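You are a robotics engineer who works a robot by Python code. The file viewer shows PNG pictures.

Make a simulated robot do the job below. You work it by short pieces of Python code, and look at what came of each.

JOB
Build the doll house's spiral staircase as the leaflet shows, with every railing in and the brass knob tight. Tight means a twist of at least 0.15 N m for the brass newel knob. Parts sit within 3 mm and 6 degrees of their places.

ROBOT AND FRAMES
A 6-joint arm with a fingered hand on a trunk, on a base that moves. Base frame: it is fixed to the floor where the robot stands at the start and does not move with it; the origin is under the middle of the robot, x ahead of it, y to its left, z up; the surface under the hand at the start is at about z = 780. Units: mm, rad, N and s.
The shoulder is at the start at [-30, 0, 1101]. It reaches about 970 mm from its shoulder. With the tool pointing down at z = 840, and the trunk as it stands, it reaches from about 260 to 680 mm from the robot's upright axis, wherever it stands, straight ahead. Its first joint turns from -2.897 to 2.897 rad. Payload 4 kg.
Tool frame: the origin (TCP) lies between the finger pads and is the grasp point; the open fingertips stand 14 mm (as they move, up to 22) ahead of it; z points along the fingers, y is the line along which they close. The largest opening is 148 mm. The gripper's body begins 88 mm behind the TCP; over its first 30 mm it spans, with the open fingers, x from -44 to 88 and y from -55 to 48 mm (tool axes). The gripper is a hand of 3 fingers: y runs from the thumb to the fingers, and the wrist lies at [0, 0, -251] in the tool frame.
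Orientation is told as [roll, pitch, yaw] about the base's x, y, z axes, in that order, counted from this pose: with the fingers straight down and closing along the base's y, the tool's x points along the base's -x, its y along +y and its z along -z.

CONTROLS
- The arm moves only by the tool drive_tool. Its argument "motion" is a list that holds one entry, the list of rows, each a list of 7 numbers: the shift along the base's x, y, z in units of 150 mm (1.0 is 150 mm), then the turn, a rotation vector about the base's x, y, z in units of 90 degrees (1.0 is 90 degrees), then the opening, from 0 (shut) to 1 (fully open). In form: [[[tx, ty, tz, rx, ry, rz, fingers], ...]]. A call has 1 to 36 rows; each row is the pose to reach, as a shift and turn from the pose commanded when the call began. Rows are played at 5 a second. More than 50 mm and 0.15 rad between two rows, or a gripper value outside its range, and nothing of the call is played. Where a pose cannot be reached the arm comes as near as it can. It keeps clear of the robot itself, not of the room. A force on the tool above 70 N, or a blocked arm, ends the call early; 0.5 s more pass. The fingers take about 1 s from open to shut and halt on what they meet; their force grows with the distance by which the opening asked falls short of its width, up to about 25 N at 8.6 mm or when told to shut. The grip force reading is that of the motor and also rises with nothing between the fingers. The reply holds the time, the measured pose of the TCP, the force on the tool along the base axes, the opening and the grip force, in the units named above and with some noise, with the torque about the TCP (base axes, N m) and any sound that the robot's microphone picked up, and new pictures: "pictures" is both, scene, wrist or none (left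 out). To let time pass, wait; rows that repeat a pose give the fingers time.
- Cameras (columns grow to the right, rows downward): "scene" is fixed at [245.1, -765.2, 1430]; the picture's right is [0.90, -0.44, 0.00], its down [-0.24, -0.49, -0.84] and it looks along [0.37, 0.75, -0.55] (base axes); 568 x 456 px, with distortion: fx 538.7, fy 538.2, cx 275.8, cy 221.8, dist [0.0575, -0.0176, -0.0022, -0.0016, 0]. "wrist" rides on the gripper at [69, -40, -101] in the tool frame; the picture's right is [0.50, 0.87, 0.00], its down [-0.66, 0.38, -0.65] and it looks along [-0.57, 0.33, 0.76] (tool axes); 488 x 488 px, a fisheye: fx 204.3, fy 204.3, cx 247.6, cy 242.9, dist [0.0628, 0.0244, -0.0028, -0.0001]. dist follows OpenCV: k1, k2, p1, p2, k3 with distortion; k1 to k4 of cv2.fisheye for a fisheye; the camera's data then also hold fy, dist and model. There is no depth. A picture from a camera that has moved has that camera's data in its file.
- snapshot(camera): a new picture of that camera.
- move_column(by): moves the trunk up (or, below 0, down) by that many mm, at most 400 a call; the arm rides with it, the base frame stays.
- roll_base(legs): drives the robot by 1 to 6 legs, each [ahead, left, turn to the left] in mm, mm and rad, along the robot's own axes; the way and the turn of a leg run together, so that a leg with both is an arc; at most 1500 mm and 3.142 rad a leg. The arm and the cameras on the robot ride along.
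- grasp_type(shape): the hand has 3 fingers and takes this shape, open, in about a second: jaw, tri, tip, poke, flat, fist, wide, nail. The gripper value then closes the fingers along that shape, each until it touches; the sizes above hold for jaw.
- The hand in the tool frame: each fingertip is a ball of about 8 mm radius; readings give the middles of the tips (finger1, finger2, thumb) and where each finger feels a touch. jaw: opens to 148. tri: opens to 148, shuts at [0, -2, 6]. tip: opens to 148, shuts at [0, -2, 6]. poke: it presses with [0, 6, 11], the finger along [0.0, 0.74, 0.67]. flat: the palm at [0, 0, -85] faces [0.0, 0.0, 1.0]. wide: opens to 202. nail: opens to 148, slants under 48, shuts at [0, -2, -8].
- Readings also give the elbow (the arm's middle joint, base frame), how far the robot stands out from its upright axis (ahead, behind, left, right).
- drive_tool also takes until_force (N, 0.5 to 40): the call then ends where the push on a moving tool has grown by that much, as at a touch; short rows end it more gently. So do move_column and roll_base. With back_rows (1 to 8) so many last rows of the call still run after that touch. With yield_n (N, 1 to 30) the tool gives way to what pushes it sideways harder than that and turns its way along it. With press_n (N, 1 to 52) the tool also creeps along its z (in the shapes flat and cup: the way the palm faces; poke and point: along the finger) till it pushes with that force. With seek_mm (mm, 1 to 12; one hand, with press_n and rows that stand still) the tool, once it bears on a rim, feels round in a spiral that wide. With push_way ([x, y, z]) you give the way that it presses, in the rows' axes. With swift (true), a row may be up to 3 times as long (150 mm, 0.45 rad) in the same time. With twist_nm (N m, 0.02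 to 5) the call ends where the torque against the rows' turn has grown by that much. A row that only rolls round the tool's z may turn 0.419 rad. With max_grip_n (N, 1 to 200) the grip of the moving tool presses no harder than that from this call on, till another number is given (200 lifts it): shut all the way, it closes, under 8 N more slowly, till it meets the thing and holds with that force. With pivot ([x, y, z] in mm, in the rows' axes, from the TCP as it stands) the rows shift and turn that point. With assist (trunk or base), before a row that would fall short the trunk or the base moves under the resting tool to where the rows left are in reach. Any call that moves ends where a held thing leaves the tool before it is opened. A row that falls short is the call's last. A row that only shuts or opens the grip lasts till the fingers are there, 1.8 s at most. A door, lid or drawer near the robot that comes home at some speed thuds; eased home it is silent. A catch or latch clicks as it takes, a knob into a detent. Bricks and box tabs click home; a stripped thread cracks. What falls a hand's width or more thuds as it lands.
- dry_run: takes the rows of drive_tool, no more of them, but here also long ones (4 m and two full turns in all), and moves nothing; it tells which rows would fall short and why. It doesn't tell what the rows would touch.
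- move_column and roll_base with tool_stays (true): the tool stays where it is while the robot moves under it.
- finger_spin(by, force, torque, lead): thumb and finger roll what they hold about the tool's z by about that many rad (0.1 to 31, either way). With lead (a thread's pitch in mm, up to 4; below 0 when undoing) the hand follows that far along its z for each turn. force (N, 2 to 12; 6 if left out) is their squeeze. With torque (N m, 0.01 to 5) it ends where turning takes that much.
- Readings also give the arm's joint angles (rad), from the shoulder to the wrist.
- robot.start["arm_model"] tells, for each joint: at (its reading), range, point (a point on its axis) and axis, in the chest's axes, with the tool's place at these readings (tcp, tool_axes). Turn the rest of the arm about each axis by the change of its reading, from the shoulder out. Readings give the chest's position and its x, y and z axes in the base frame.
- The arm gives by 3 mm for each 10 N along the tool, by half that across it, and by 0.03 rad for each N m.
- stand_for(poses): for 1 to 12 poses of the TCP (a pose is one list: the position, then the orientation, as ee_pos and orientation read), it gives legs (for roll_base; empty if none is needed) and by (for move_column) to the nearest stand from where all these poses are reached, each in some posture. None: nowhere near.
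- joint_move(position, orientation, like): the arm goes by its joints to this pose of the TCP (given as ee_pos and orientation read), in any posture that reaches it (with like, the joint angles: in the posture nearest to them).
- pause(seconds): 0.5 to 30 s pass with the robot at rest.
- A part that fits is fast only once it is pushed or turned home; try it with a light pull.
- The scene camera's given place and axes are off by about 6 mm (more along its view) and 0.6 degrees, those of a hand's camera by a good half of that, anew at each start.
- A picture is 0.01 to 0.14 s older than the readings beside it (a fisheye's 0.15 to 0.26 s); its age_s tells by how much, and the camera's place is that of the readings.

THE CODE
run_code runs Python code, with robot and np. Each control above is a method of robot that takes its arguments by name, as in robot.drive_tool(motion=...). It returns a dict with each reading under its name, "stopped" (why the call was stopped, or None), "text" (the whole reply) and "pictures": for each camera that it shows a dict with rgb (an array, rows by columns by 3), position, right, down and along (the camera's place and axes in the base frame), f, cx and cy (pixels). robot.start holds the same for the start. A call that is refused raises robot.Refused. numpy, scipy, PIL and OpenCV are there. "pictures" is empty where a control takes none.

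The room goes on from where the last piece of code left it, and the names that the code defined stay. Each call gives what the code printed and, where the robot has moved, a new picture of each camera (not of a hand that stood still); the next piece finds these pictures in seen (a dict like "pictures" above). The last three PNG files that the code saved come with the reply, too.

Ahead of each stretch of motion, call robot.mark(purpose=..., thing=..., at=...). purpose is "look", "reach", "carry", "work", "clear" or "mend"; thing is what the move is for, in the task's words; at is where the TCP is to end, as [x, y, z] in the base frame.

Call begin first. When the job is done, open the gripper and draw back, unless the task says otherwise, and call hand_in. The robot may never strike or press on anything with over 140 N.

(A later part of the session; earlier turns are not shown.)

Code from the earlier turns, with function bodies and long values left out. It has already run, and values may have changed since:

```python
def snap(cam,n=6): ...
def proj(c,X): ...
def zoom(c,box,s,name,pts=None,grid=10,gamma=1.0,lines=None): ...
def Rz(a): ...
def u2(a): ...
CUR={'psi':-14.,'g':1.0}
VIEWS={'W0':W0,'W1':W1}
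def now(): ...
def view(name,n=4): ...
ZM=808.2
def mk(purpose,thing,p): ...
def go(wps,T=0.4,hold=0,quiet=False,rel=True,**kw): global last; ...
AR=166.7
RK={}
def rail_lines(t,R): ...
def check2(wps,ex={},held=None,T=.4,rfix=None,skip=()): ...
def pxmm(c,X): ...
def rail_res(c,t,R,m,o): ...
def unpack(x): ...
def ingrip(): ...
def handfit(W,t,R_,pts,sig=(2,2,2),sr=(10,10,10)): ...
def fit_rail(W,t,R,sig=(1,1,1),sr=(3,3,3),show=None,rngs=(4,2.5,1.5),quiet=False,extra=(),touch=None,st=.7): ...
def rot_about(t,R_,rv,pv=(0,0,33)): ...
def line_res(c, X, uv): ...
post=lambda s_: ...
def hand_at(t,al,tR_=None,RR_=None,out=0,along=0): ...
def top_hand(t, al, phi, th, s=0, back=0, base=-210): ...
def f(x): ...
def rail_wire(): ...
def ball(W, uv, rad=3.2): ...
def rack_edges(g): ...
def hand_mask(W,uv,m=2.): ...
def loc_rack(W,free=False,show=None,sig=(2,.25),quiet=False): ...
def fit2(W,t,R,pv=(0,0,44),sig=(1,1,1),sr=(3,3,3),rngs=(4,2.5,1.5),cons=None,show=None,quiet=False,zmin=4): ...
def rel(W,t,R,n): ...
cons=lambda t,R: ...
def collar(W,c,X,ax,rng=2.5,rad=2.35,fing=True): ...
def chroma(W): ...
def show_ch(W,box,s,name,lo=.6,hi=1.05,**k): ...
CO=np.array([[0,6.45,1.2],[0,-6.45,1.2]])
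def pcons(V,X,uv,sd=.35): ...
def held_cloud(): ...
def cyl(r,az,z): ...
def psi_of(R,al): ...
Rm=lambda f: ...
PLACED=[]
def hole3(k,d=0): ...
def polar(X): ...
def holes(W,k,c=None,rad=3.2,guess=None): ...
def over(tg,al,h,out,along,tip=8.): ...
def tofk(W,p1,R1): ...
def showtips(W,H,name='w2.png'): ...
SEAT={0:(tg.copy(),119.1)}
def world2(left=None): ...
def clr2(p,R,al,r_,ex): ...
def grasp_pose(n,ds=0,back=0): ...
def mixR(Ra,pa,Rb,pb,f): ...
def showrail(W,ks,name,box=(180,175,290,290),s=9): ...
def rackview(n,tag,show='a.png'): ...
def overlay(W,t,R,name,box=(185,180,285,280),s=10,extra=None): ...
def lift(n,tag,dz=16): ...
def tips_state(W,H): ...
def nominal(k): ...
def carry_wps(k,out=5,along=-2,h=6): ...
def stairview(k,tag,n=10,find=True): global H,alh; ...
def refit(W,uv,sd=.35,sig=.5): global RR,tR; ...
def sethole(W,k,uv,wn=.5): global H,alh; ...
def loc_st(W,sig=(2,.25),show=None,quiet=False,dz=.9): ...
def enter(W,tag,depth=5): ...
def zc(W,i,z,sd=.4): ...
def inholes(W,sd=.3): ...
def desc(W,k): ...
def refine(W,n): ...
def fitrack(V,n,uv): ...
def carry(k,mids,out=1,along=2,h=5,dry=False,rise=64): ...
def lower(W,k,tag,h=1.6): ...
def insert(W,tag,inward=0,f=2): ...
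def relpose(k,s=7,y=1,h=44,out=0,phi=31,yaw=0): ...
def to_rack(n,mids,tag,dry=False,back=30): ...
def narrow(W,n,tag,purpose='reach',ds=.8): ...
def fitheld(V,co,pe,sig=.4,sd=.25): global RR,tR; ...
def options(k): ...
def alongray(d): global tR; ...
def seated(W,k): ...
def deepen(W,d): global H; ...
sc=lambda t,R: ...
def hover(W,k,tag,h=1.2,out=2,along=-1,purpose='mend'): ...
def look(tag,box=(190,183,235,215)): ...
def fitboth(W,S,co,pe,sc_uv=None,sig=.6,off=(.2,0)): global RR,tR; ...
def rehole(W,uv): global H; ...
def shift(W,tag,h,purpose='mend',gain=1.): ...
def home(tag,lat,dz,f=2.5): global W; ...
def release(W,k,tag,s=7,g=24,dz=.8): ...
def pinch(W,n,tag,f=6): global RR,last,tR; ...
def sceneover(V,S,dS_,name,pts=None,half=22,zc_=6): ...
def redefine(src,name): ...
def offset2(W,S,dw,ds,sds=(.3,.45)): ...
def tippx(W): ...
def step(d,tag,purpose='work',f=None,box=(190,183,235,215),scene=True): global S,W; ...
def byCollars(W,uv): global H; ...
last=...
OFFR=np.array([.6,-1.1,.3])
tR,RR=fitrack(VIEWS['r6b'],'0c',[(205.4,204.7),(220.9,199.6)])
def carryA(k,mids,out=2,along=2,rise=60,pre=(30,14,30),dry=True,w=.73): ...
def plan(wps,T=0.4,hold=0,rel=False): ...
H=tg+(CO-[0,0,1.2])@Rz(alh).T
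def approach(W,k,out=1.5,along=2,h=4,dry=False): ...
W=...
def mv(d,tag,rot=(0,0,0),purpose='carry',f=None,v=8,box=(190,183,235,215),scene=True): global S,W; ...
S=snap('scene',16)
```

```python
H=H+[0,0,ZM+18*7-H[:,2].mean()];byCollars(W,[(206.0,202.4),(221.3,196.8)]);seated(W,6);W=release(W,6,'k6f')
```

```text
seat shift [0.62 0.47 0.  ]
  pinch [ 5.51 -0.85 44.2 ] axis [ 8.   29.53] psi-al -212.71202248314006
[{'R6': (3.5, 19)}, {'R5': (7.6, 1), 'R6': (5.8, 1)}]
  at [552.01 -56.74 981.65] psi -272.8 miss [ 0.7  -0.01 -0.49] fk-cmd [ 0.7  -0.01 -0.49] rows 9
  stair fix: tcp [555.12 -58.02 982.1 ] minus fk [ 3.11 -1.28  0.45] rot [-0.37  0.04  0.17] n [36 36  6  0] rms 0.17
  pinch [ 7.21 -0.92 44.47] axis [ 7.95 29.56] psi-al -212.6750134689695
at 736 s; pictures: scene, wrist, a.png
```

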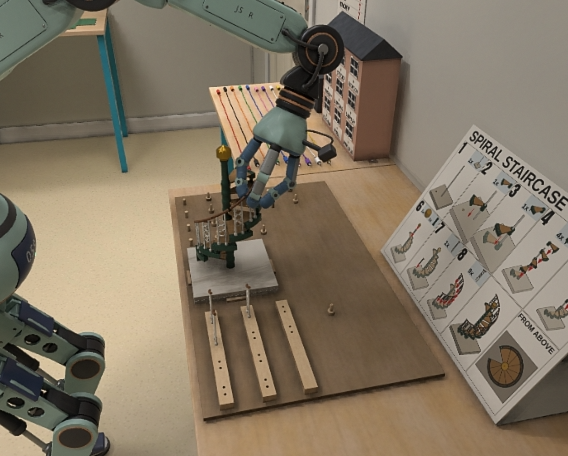

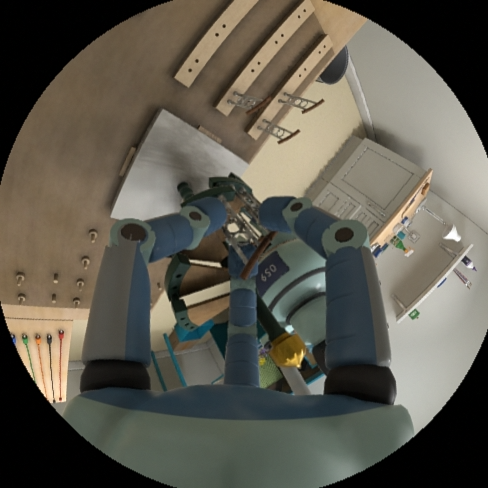

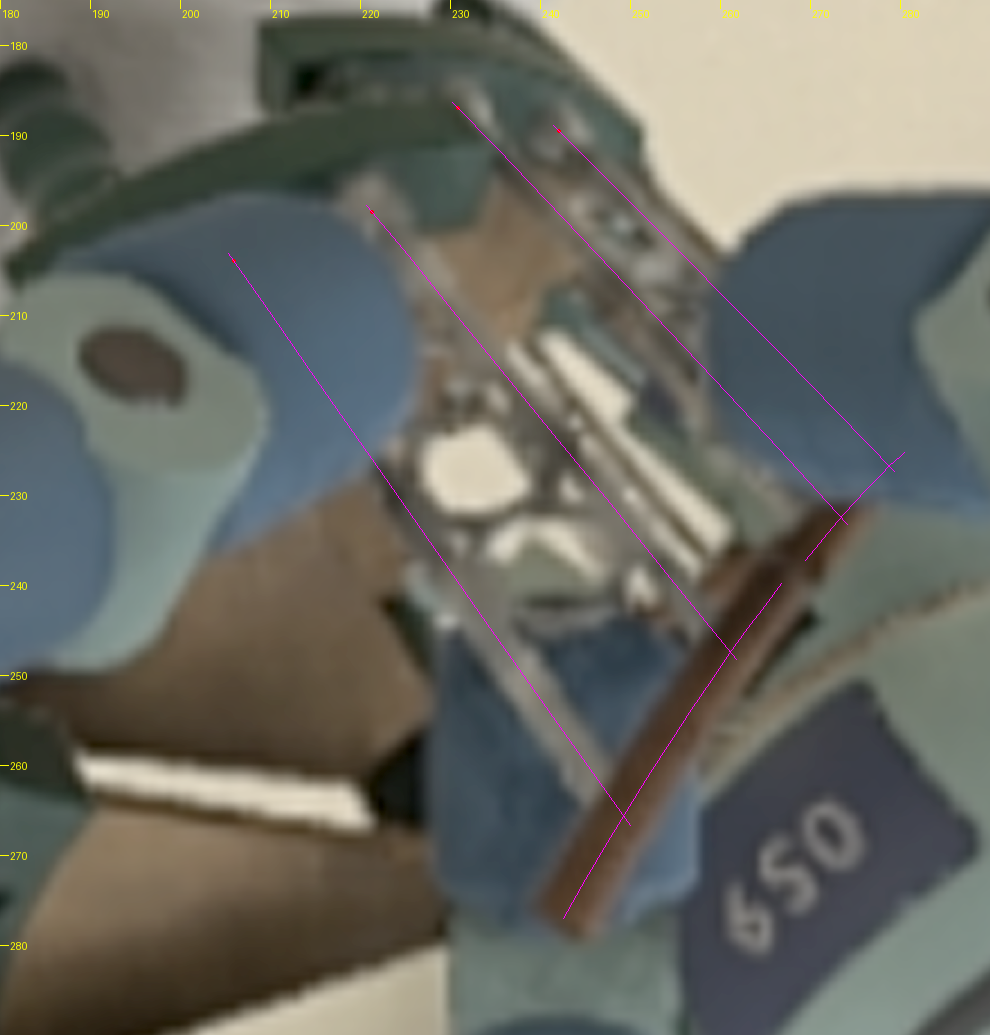

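```python
import dis
out=[]
for ins in dis.get_instructions(to_rack):
    if ins.opname in('RESUME','CACHE','PRECALL','PUSH_NULL','NOP','COPY_FREE_VARS','MAKE_CELL'): continue
    out.append((ins.argrepr or '')+('' if ins.opname.startswith('LOAD') else ':'+ins.opname[:9]))
print(' '.join(out))
```

```text
now + NULL :CALL :UNPACK_SE p, R:STORE_FAS CUR 'psi' :BINARY_SU ps0:STORE_FAS grasp_pose + NULL n 1.6 :CALL :UNPACK_SE pg, Rg:STORE_FAS psg, pg:STORE_FAS OFFR -:BINARY_OP pg, Rg:STORE_FAS None None :BUILD_SLI 2 :BUILD_TUP :BINARY_SU zg:STORE_FAS SEAT PLACED -1 :BINARY_SU :BINARY_SU 1 :BINARY_SU a, R:STORE_FAS None None :BUILD_SLI 2 :BUILD_TUP :BINARY_SU :UNARY_NEG d, d:STORE_FAS d u2 + NULL a :CALL @:BINARY_OP 0.04 +:BINARY_OP u2 + NULL a :CALL *:BINARY_OP -:BINARY_OP d:STORE_FAS dict + NULL p, back d *:BINARY_OP +:BINARY_OP 26 70 ('p', 'g', 'v') :CALL_KW :BUILD_LIS mids :GET_ITER q f v_ :SWAP :BUILD_LIS :SWAP :GET_ITER to L2:FOR_ITER :UNPACK_SE q, f:STORE_FAS v_:STORE_FAS dict + NULL () np array + NULL|self q float :CALL 30 v_ ('p', 'g', 'v') :BUILD_CON mixR + NULL R, ps0 Rg, psg f :CALL :DICT_MERG :CALL_FUNC :LIST_APPE to L1:JUMP_BACK :END_FOR :POP_TOP :SWAP v_:STORE_FAS f:STORE_FAS q:STORE_FAS +:BINARY_OP dict + NULL () pg 60 zg *:BINARY_OP -:BINARY_OP 235 30 ('p', 'v', 'g') :BUILD_CON mixR + NULL R, ps0 Rg, psg 1 :CALL :DICT_MERG :CALL_FUNC dict + NULL pg 28 zg *:BINARY_OP -:BINARY_OP 130 ('p', 'v') :CALL_KW dict + NULL pg 60 ('p', 'v') :CALL_KW :BUILD_LIS +:BINARY_OP w:STORE_FAS check2 + NULL w world2 + NULL :CALL :CALL res:STORE_FAS dry :TO_BOOL to L5:POP_JUMP_ min + NULL res values + NULL|self :CALL :GET_ITER v :SWAP :BUILD_LIS :SWAP :GET_ITER to L4:FOR_ITER v:STORE_FAS v 0 :BINARY_SU :LIST_APPE to L3:JUMP_BACK :END_FOR :POP_TOP :SWAP v:STORE_FAS :CALL 1.5 bool(<):COMPARE_O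 to L6:POP_JUMP_ print + NULL 'not run' :CALL :POP_TOP None:RETURN_CO mk + NULL 'reach' 'railing' pg :CALL :POP_TOP go + NULL w 2 True ('hold', 'quiet') :CALL_KW :POP_TOP rackview + NULL n, tag :CALL :RETURN_VA :SWAP :POP_TOP :SWAP v_:STORE_FAS f:STORE_FAS q:STORE_FAS :RERAISE :SWAP :POP_TOP :SWAP v:STORE_FAS :RERAISE
at 736 s; pictures: none, as the robot has not moved
```

```python
def rackA(n,mids,back=44,dry=True,w=.735,pre=45):
    p,R=now();ps0=CUR['psi'];pg,Rg,psg=grasp_pose(n,1.6);pg=pg-OFFR;zg=Rg[:,2];a=SEAT[PLACED[-1]][1];d=-R[:,2];d=d-(d@u2(a)+.04)*u2(a)
    wp=[dict(p=p+back*d,g=26,v=75)]+[dict(p=np.array(q,float),g=30,v=v_,w=w,**mixR(R,ps0,Rg,psg,f)) for q,f,v_ in mids]+[dict(p=pg-pre*zg,v=200,g=30,w=w,**mixR(R,ps0,Rg,psg,1))]
    print(wp[0]['p'],wp[-1]['p'],ps0,psg);res=check2(wp,world2());rows,o=plan(wp,hold=1,rel=True)
    if dry or len(rows)>36 or min([v[0] for v in res.values()]+[9])<1.5: print('not run',len(rows),robot.dry_run(motion=[rows[:36]])['text']);return
    mk('reach','railing',pg);go(wp,hold=1,quiet=True);W=view('pre',8);loc_rack(W);return W
def rackB(W,n,tag):
    pa,Ra,psg=grasp_pose(n,1.6);pg,Rg=tofk(W,pa,Ra);res=check2([dict(p=pa-20*Ra[:,2],R=Ra,psi=psg,v=90),dict(p=pa,v=55)],world2())
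    if min([v[0] for v in res.values()]+[9])<1.: print('not run');return
    mk('reach','railing',pg);go([dict(p=pg-20*Rg[:,2],R=Rg,psi=psg,v=90),dict(p=pg,v=55)],hold=2,quiet=True);return rackview(n,tag)
rackA('0b',[((580,-90,1055),.08,200),((545,-180,1040),.42,200),((460,-205,985),.8,200)])
```

```text
[ 569.98  -44.3  1019.35] [ 420.67 -192.67  889.84] -272.8025137916207 -43.300000000000004
rows 36 {'sleeve': (10.6, 0.0, 24), 'sknob': (9.3, 0.0, 30), 'R5': (7.9, 0.0, 1), 'R6': (5.8, 0.3, 1)} J5 -0.42..0.70 J6min 0.51 J7 -2.11..2.79 J4min 0.99 err 0.0 maxdq 0.29
not run 37 every row is in reach
fingertips at the last pose, as now bent (base frame): [[417.0, -173.0, 893.0], [442.0, -194.0, 884.0], [410.0, -202.0, 875.0]]
at 736 s; pictures: scene, wrist
```

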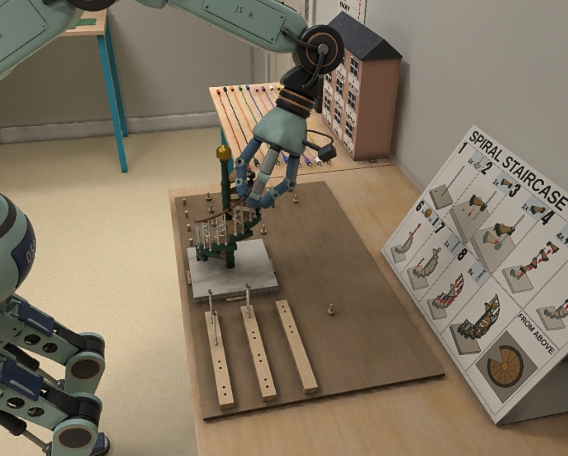

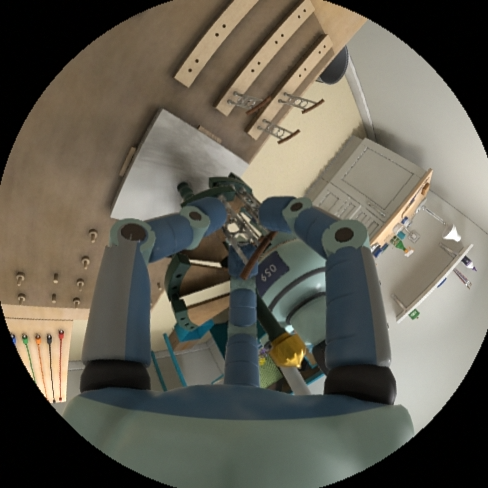

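```python
W=rackA('0b',[((580,-90,1050),.11,200),((545,-180,1040),.42,200),((460,-205,985),.8,200)],w=.745,dry=False)
if W: zoom(W,(150,120,320,290),6,'a.png',gamma=.75,lines=[proj(W['cw'],l) for l in rail_lines(RK['0b'],Rz(AR))],pts=proj(W['cw'],RK['0b']+CO@Rz(AR).T))
```

```text
[ 569.98  -44.3  1019.35] [ 420.67 -192.67  889.84] -272.8025137916207 -43.300000000000004
rows 36 {'sleeve': (10.6, 0.0, 24), 'sknob': (9.3, 0.0, 30), 'R5': (7.9, 0.0, 1), 'R6': (5.8, 0.3, 1)} J5 -0.45..0.70 J6min 0.51 J7 -2.11..2.79 J4min 1.02 err 0.0 maxdq 0.29
not run 37 every row is in reach
fingertips at the last pose, as now bent (base frame): [[417.0, -173.0, 893.0], [442.0, -194.0, 884.0], [410.0, -202.0, 875.0]]
at 736 s; pictures: scene, wrist
```

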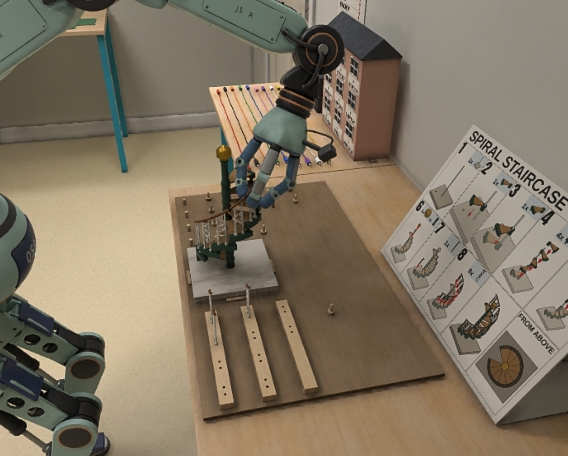

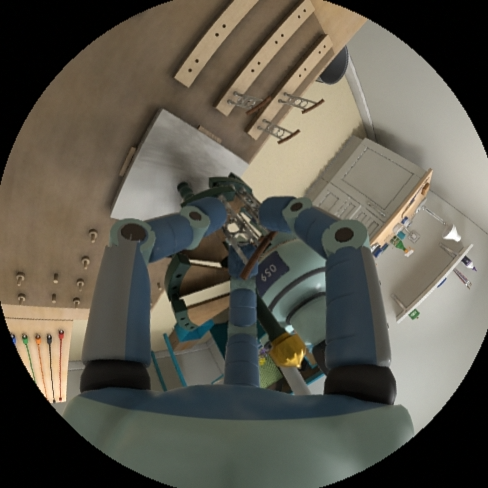

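```python
W=rackA('0b',[((580,-90,1050),.11,200),((545,-180,1040),.42,200),((460,-205,985),.8,200)],w=.785,dry=False)
if W: zoom(W,(150,120,320,290),6,'a.png',gamma=.75,lines=[proj(W['cw'],l) for l in rail_lines(RK['0b'],Rz(AR))],pts=proj(W['cw'],RK['0b']+CO@Rz(AR).T))
```

```text
[ 569.98  -44.3  1019.35] [ 420.67 -192.67  889.84] -272.8025137916207 -43.300000000000004
rows 34 {'sleeve': (10.6, 0.0, 24), 'sknob': (9.3, 0.0, 30), 'R5': (7.9, 0.0, 1), 'R6': (5.8, 0.3, 1)} J5 -0.45..0.70 J6min 0.51 J7 -2.11..2.79 J4min 1.02 err 0.0 maxdq 0.31
  at [ 421.25 -192.43  888.37] psi -42.8 miss [ 0.58  0.24 -1.47] fk-cmd [ 1.28  0.23 -1.96] rows 35
  rack fix: tcp [ 421.82 -193.8   888.61] minus fk [ 0.57 -1.37  0.24] rot [ 0.02  0.08 -0.04] n 66 rms 0.09 []
at 743 s; pictures: scene, wrist, a.png
```

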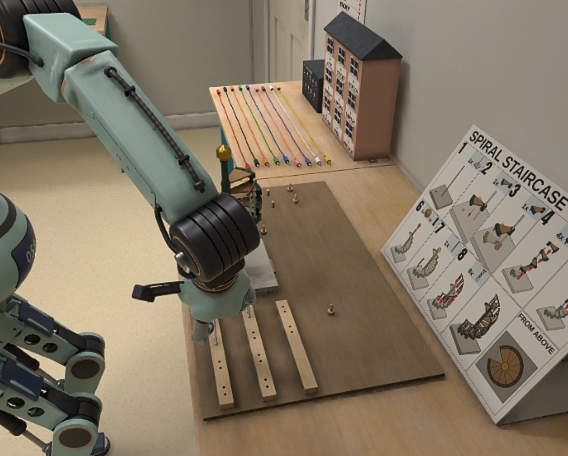

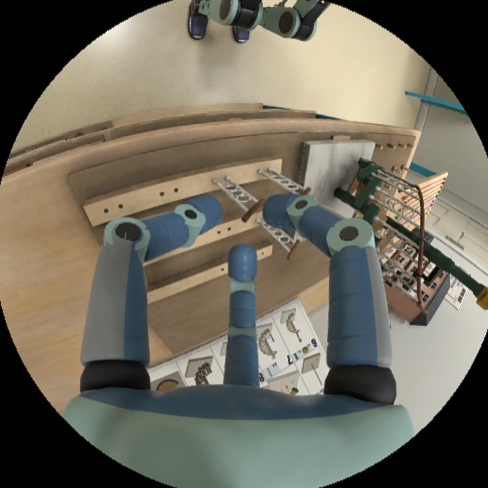

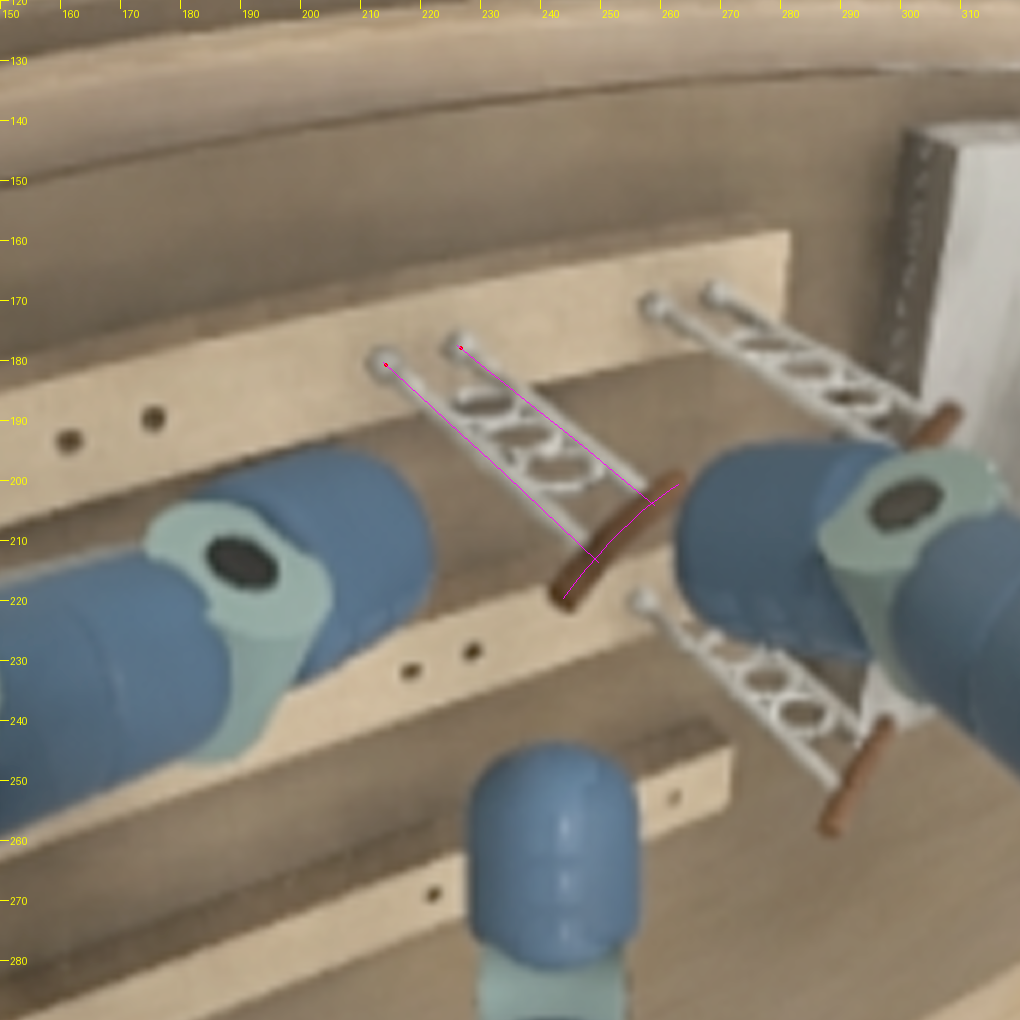

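```python
refine(W,'0b');W=rackB(W,'0b','r7a')
```

```text
rack offset (array([ 0.36, -0.18, -0.  ]), array([-0.1 , -0.09, -0.07]))
rows 6 {'Rk0b': (7.7, 1.2, 18)} J5 0.44..0.46 J6min 1.32 J7 -2.13..-2.11 J4min 1.16 err 0.0 maxdq 0.03
  at [ 424.7  -170.54  851.89] psi -43.1 miss [-0.87 -0.32  0.96] fk-cmd [ 0.42 -0.1  -1.  ] rows 8
  rack fix: tcp [ 426.16 -171.64  851.55] minus fk [ 1.47 -1.1  -0.35] rot [ 0.05 -0.05  0.02] n 64 rms 0.10 []
  pinch [ 4.39 -0.37 46.78] axis [-0.28 28.6 ]
at 745 s; pictures: scene, wrist, a.png
```

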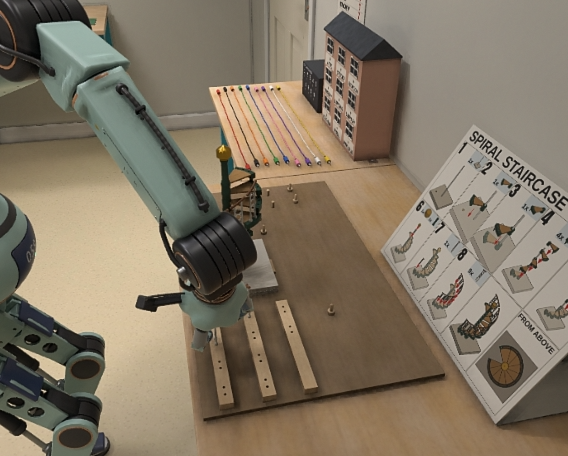

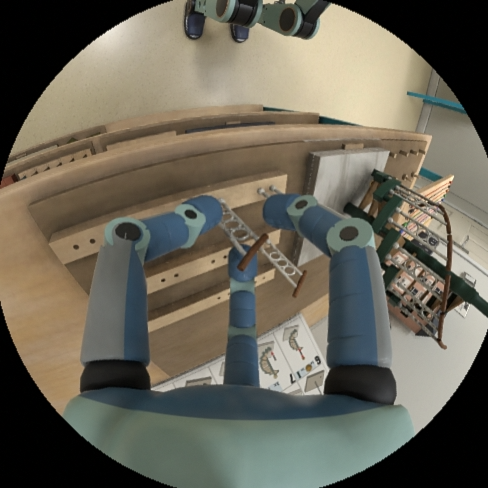

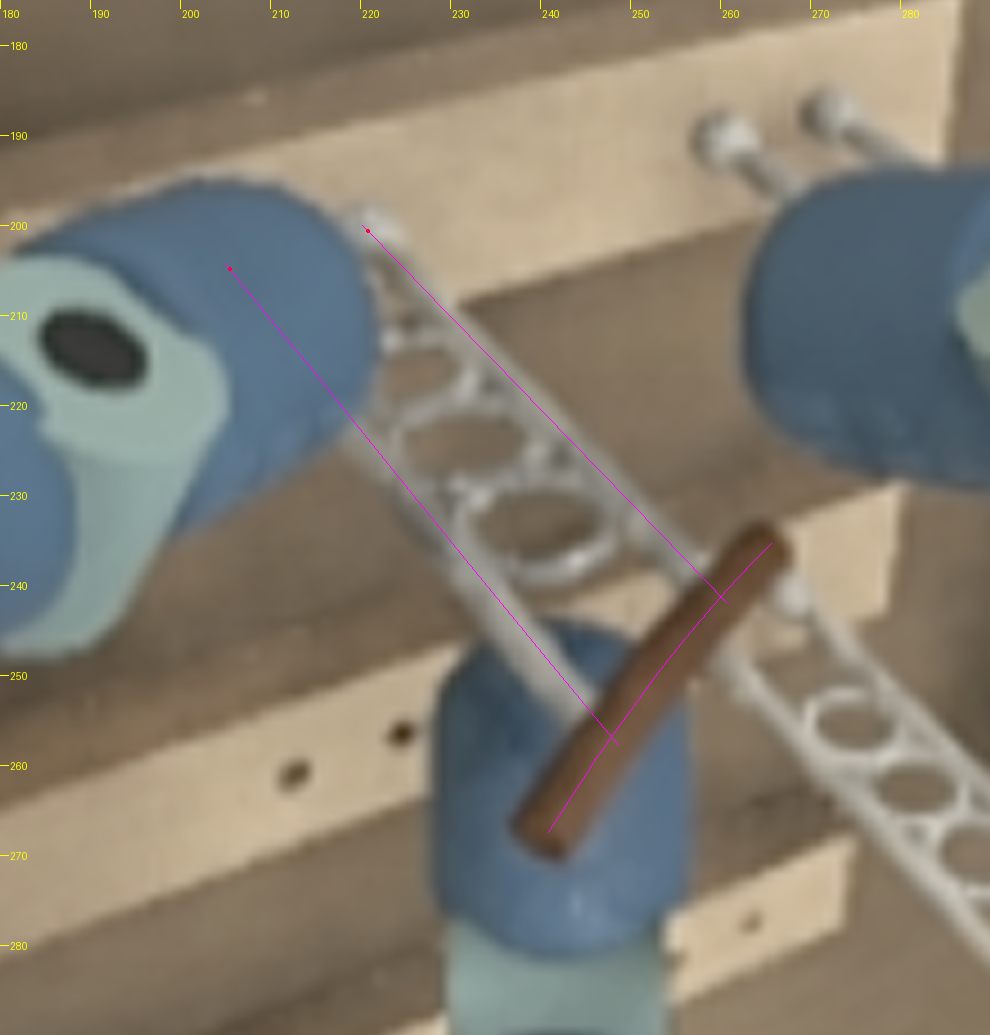

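```python
refine(W,'0b');V=pinch(W,'0b','r7');zoom(V,(185,180,285,280),10,'c.png',gamma=.75)
```

```text
rack offset (array([-0.06,  0.02, -0.  ]), array([-0.5 , -0.19, -0.07]))
t:746.8 | force:[0.9, -0.3, 0.6] | torque:[-0.02, 0.02, -0.03] | grip_width:0.1 | gripper_force:6.1 | fingertips:[[6.7, 3.5, 6.5], [-7.6, 4.5, 6.3], [0.3, -7.3, 6.0]] | joint angles:[0.838, 0.922, 0.0, 1.25, 0.457, 1.319, -2.126] {'mean force': [-0.27, -0.3, 0.25], 'touch': [[1.7, 1.8, 6.8], [-4.4, 1.8, 6.2], [-1.7, -3.9, 6.5]], "joints allow a turn about the tool's z of": [5.061, -0.873]}
  rack fix: tcp [ 427.41 -171.21  851.48] minus fk [ 0.68 -1.16 -0.27] rot [ 0.04  0.07 -0.01] n 62 rms 0.10 []
  pinch [ 3.32 -1.09 46.71]
fit d [-2.37 -0.21  0.82  0.18 -3.03  2.78] sd [0.79 0.34 0.85 0.41 1.01 1.4 ] foot sd [0.28 0.2  0.8 ] n 13 [False  True] 6 cost 7.3 w 2.08
(array([-0.05, -0.01,  0.88]), array([ 0.18, -3.03,  2.78]))
  tips [[9.5, -8.1, 46.4], [-3.2, -1.9, 44.1], [9.6, 3.0, 40.6]] touch [[6.1, -4.7, 44.3], [0.9, -1.4, 43.6], [6.1, 1.2, 41.3]]
  foot [ 430.21 -169.89  802.45] yaw 169.5 lean out -3.0 along -0.1
at 747 s; pictures: scene, wrist, a.png, c.png
```

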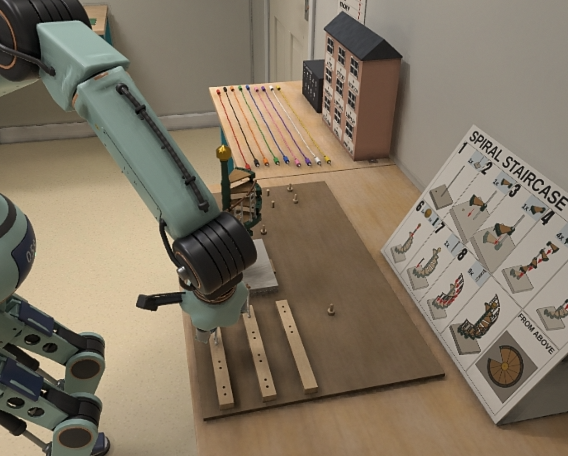

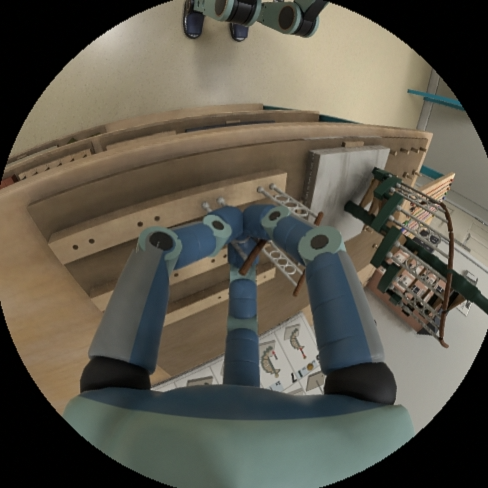

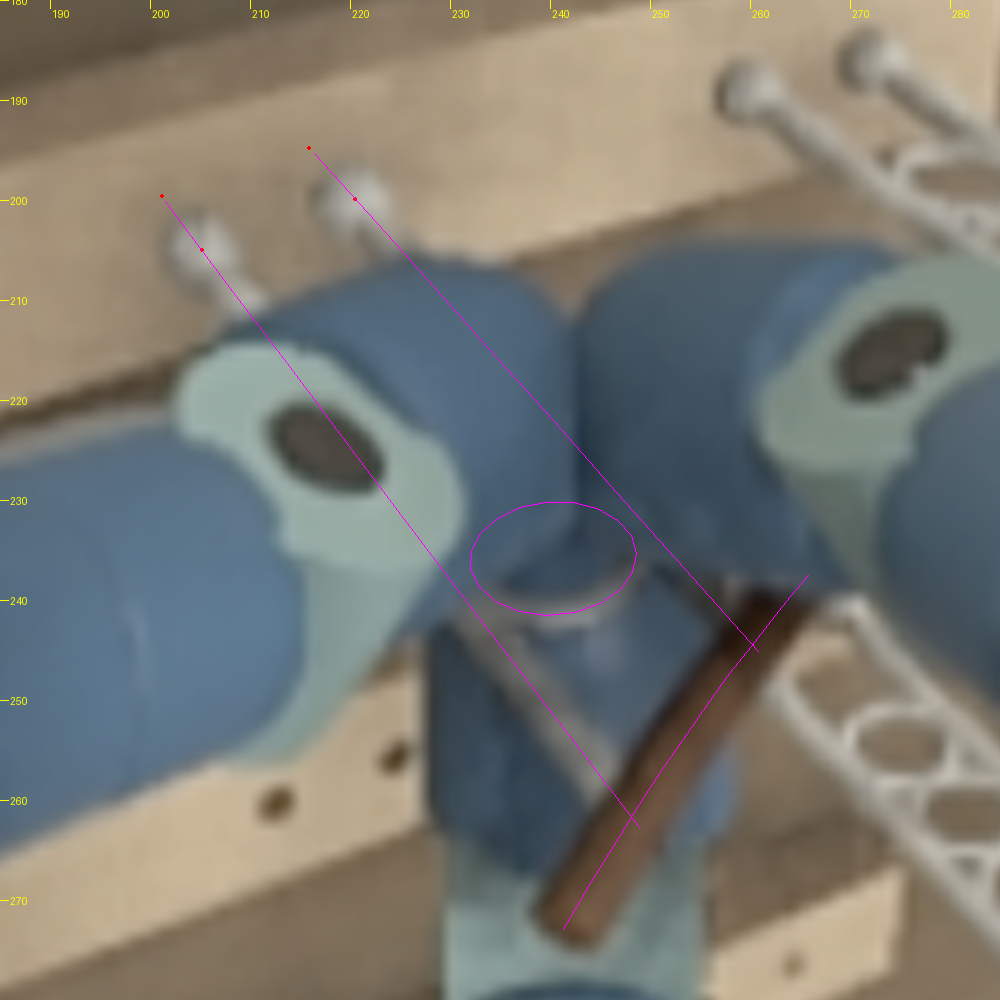

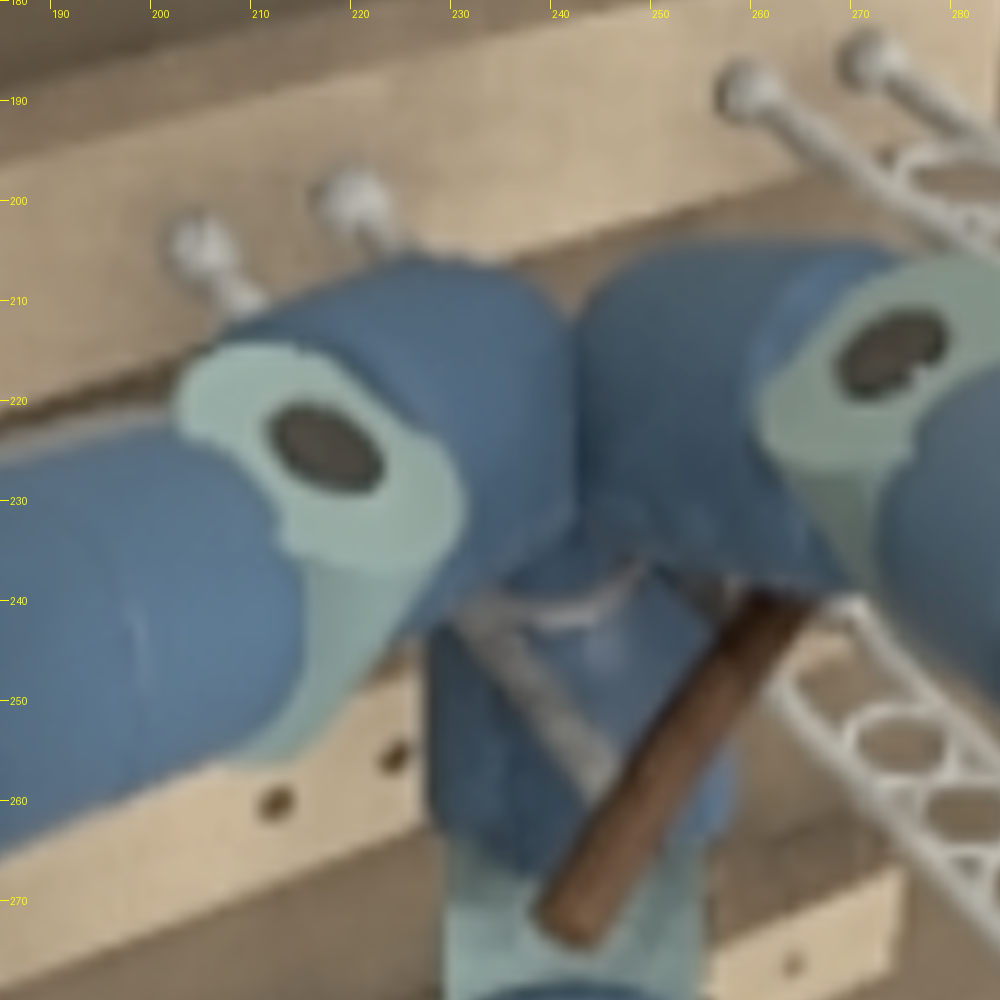

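```python
tR,RR=fitrack(VIEWS['r7b'],'0b',[(205.0,204.8),(220.4,200.1)])
V=lift('0b','r7');print(last['touch'],last['grip_width']);zoom(V,(190,183,235,215),22,'c.png',gamma=.75,grid=5)
```

```text
fit d [-2.59 -0.3   0.55  0.33 -3.29  2.62] sd [0.53 0.23 0.53 0.25 0.55 1.02] foot sd [0.26 0.17 0.5 ] n 13 [False  True] 6 cost 6.0 w 2.09
(array([-0.07,  0.01,  0.62]), array([ 0.33, -3.29,  2.62]))
t:748.5 | force:[-0.3, -0.3, -0.5] | torque:[-0.02, -0.03, -0.01] | grip_width:0.1 | gripper_force:6.2 | fingertips:[[6.7, 3.5, 6.5], [-7.6, 4.5, 6.3], [0.3, -7.3, 6.0]] | joint angles:[0.845, 0.901, 0.0, 1.246, 0.457, 1.349, -2.122] {'mean force': [0.12, -0.06, -0.16], 'touch': [[1.2, 1.1, 5.7], [-4.1, 2.1, 6.2], [-0.6, -3.2, 5.9]], "joints allow a turn about the tool's z of": [5.061, -0.873]}
  at [ 425.83 -171.16  867.37] psi -43.5 miss [-0.9  -1.1  -0.38] fk-cmd [0. 0. 0.] rows 7
  rack fix: tcp [ 427.09 -171.83  867.23] minus fk [ 1.26 -0.67 -0.14] rot [ 0.08 -0.08 -0.06] n 60 rms 0.11 []
[[1.2, 1.1, 5.7], [-4.1, 2.1, 6.2], [-0.6, -3.2, 5.9]] 0.1
at 749 s; pictures: scene, wrist, b.png, c.png
```

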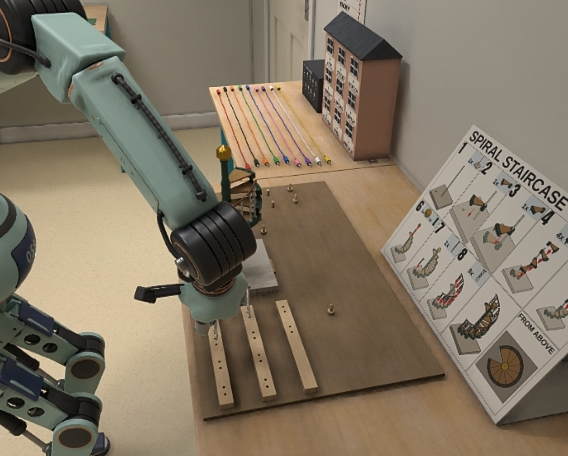

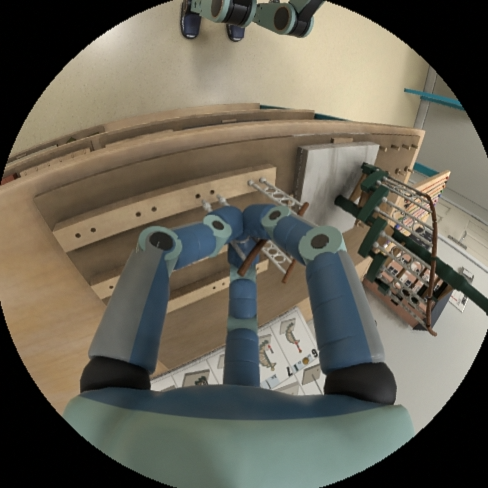

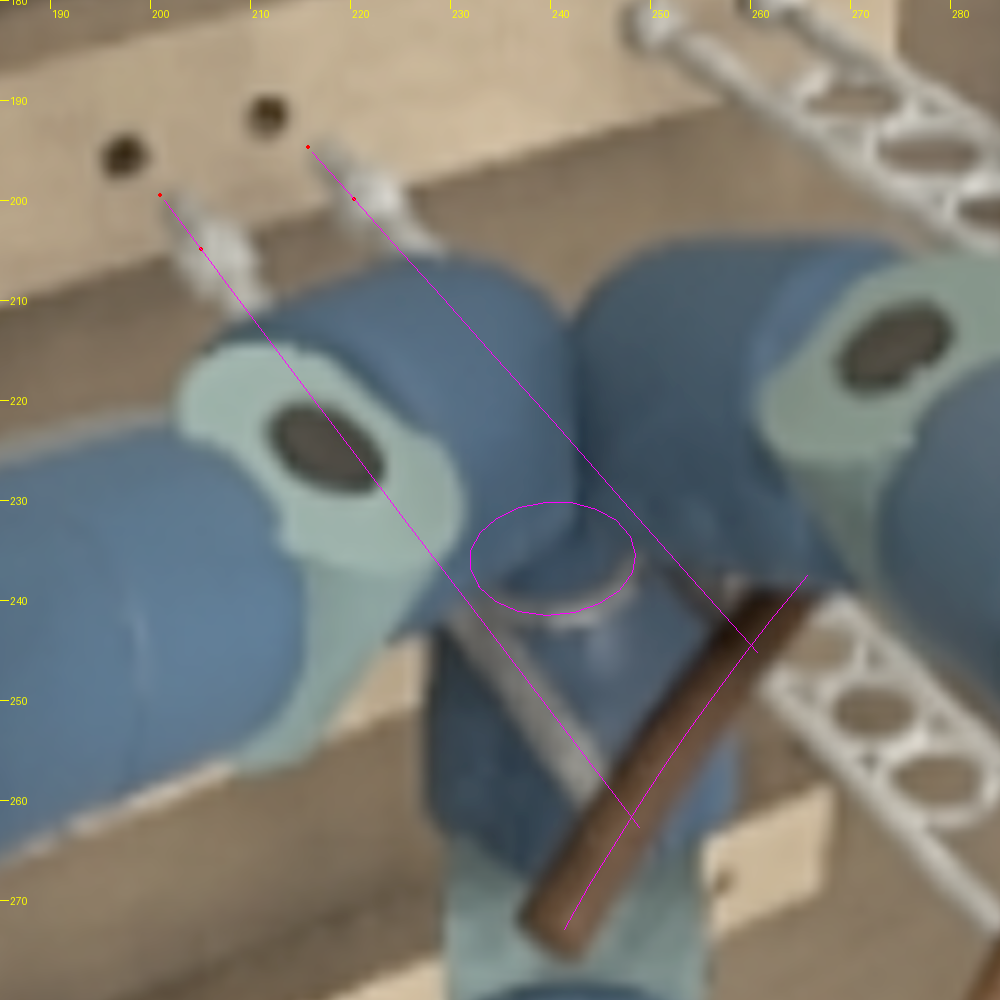

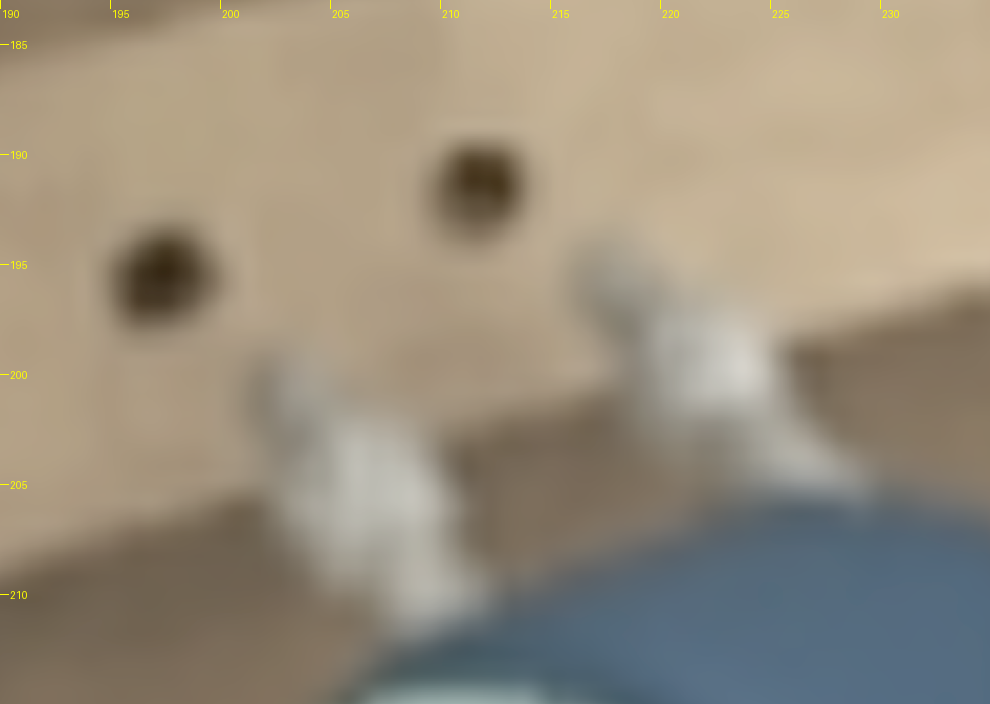

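```python
fitheld(V,[(206.3,205.5),(221.7,199.9)],[(203.0,200.6),(217.7,195.3)],sig=.5);ingrip();print(tR)
options(7);OFFS=np.array([3.2,-1.2,.6])
wps=carryA(7,[((470,-190,1000),.25,200),((560,-170,1040),.62,200),((605,-105,1050),.88,200)],w=.76,rise=62,out=1,along=1)
```

```text
fit d [ 0.03  0.18  0.19 -1.65  1.14  3.6 ] sd [0.37 0.16 0.31 0.13 0.26 0.78] foot sd [0.25 0.14 0.32] n 13 [False  True] 6 cost 8.4 w 2.07
  tips [[9.1, -8.9, 46.4], [-3.1, -1.8, 44.1], [10.0, 2.4, 40.9]] touch [[6.0, -3.9, 44.9], [1.1, -2.0, 43.8], [7.0, 0.0, 42.5]]
  foot [ 430.53 -169.78  818.01] yaw 172.9 lean out -1.9 along 2.0
[-15.12 -17.6   43.85]
-1 0 {'sknob': (8.2, 29), 'R6': (-0.6, 1)} -576.1 [ 4.02 28.12] [-0.47  1.26  2.59]
1 0 {'R6': (1.3, 1)} -575.6 [ 5.78 28.12] [-0.46  1.3   2.56]
1 2 {'R6': (2.2, 1)} -575.7 [ 5.76 30.11] [-0.49  1.32  2.59]
3 2 {'R6': (4.1, 1)} -575.2 [ 7.49 30.11] [-0.48  1.36  2.56]
end [ 607.05  -38.41 1044.89] -43.543473007604646 -247.66869205107344
rows 31 {} J5 -0.52..0.72 J6min 0.49 J7 -2.12..2.51 J4min 1.14 err 0.0 maxdq 0.31
33
every row is in reach
fingertips at the last pose, as now bent (base frame): [[608.0, -47.0, 1042.0], [600.0, -35.0, 1040.0], [613.0, -38.0, 1037.0]]
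at 749 s; pictures: scene, wrist
```

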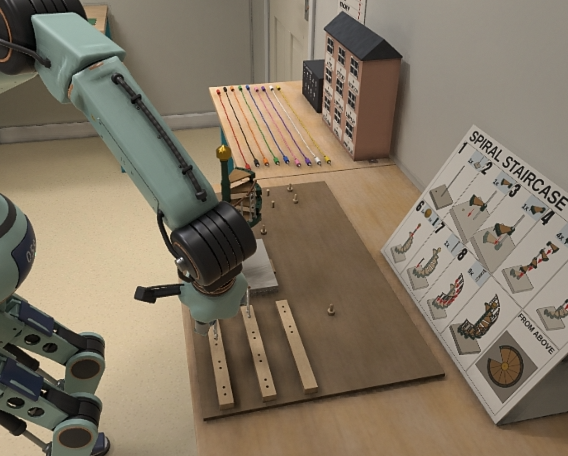

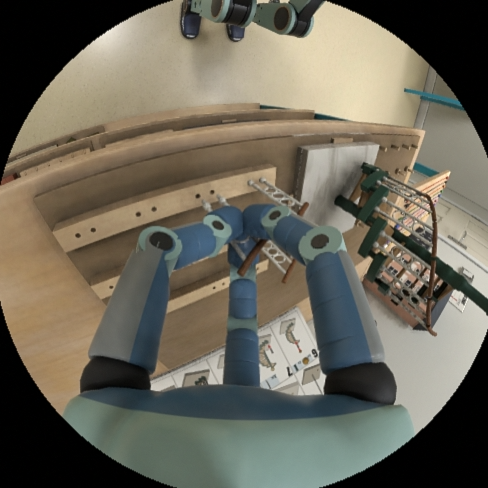

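```python
wps=carryA(7,[((470,-190,1000),.25,200),((560,-170,1040),.62,200),((605,-105,1050),.88,200)],w=.76,rise=62,out=2.5,along=2,dry=False)
W=view('k7p',10);loc_st(W);tg,alh=nominal(7);H=tg+(CO-[0,0,1.2])@Rz(alh).T
overlay(W,tR,RR,'b.png',extra=proj(W['cw'],hole3(7)));zoom(W,(190,183,235,215),22,'c.png',gamma=.7,grid=5);S=snap('scene',16);sceneover(W,S,np.zeros(3),'s.png',half=16)
```

```text
end [ 608.88  -38.35 1044.65] -43.543473007604646 -247.30014301964405
rows 31 {} J5 -0.54..0.73 J6min 0.47 J7 -2.12..2.50 J4min 1.10 err 0.0 maxdq 0.32
33
t:755.2 | force:[-0.7, 0.2, -1.0] | torque:[-0.02, 0.0, 0.02] | grip_width:0.9 | gripper_force:6.3 | fingertips:[[6.7, 3.5, 6.5], [-7.6, 4.5, 6.3], [0.3, -7.3, 6.0]] | joint angles:[0.098, 0.651, 0.0, 1.096, -0.469, 1.51, 2.498] {'mean force': [-0.02, -0.2, 0.14], 'touch': [[2.0, 1.8, 5.3], [-3.5, 1.7, 6.3], [-0.5, -2.9, 6.1]], "joints allow a turn about the tool's z of": [0.524, -5.411]}
  at [ 609.29  -37.52 1044.28] psi -247.3 miss [ 0.41  0.83 -0.37] fk-cmd [ 0.41  0.83 -0.37] rows 33
  stair fix: tcp [ 613.27  -37.89 1044.93] minus fk [ 3.98 -0.37  0.66] rot [-0.29  0.13  0.16] n [25 36 21  0] rms 0.18
at 755 s; pictures: scene, wrist, b.png, c.png, s.png
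```

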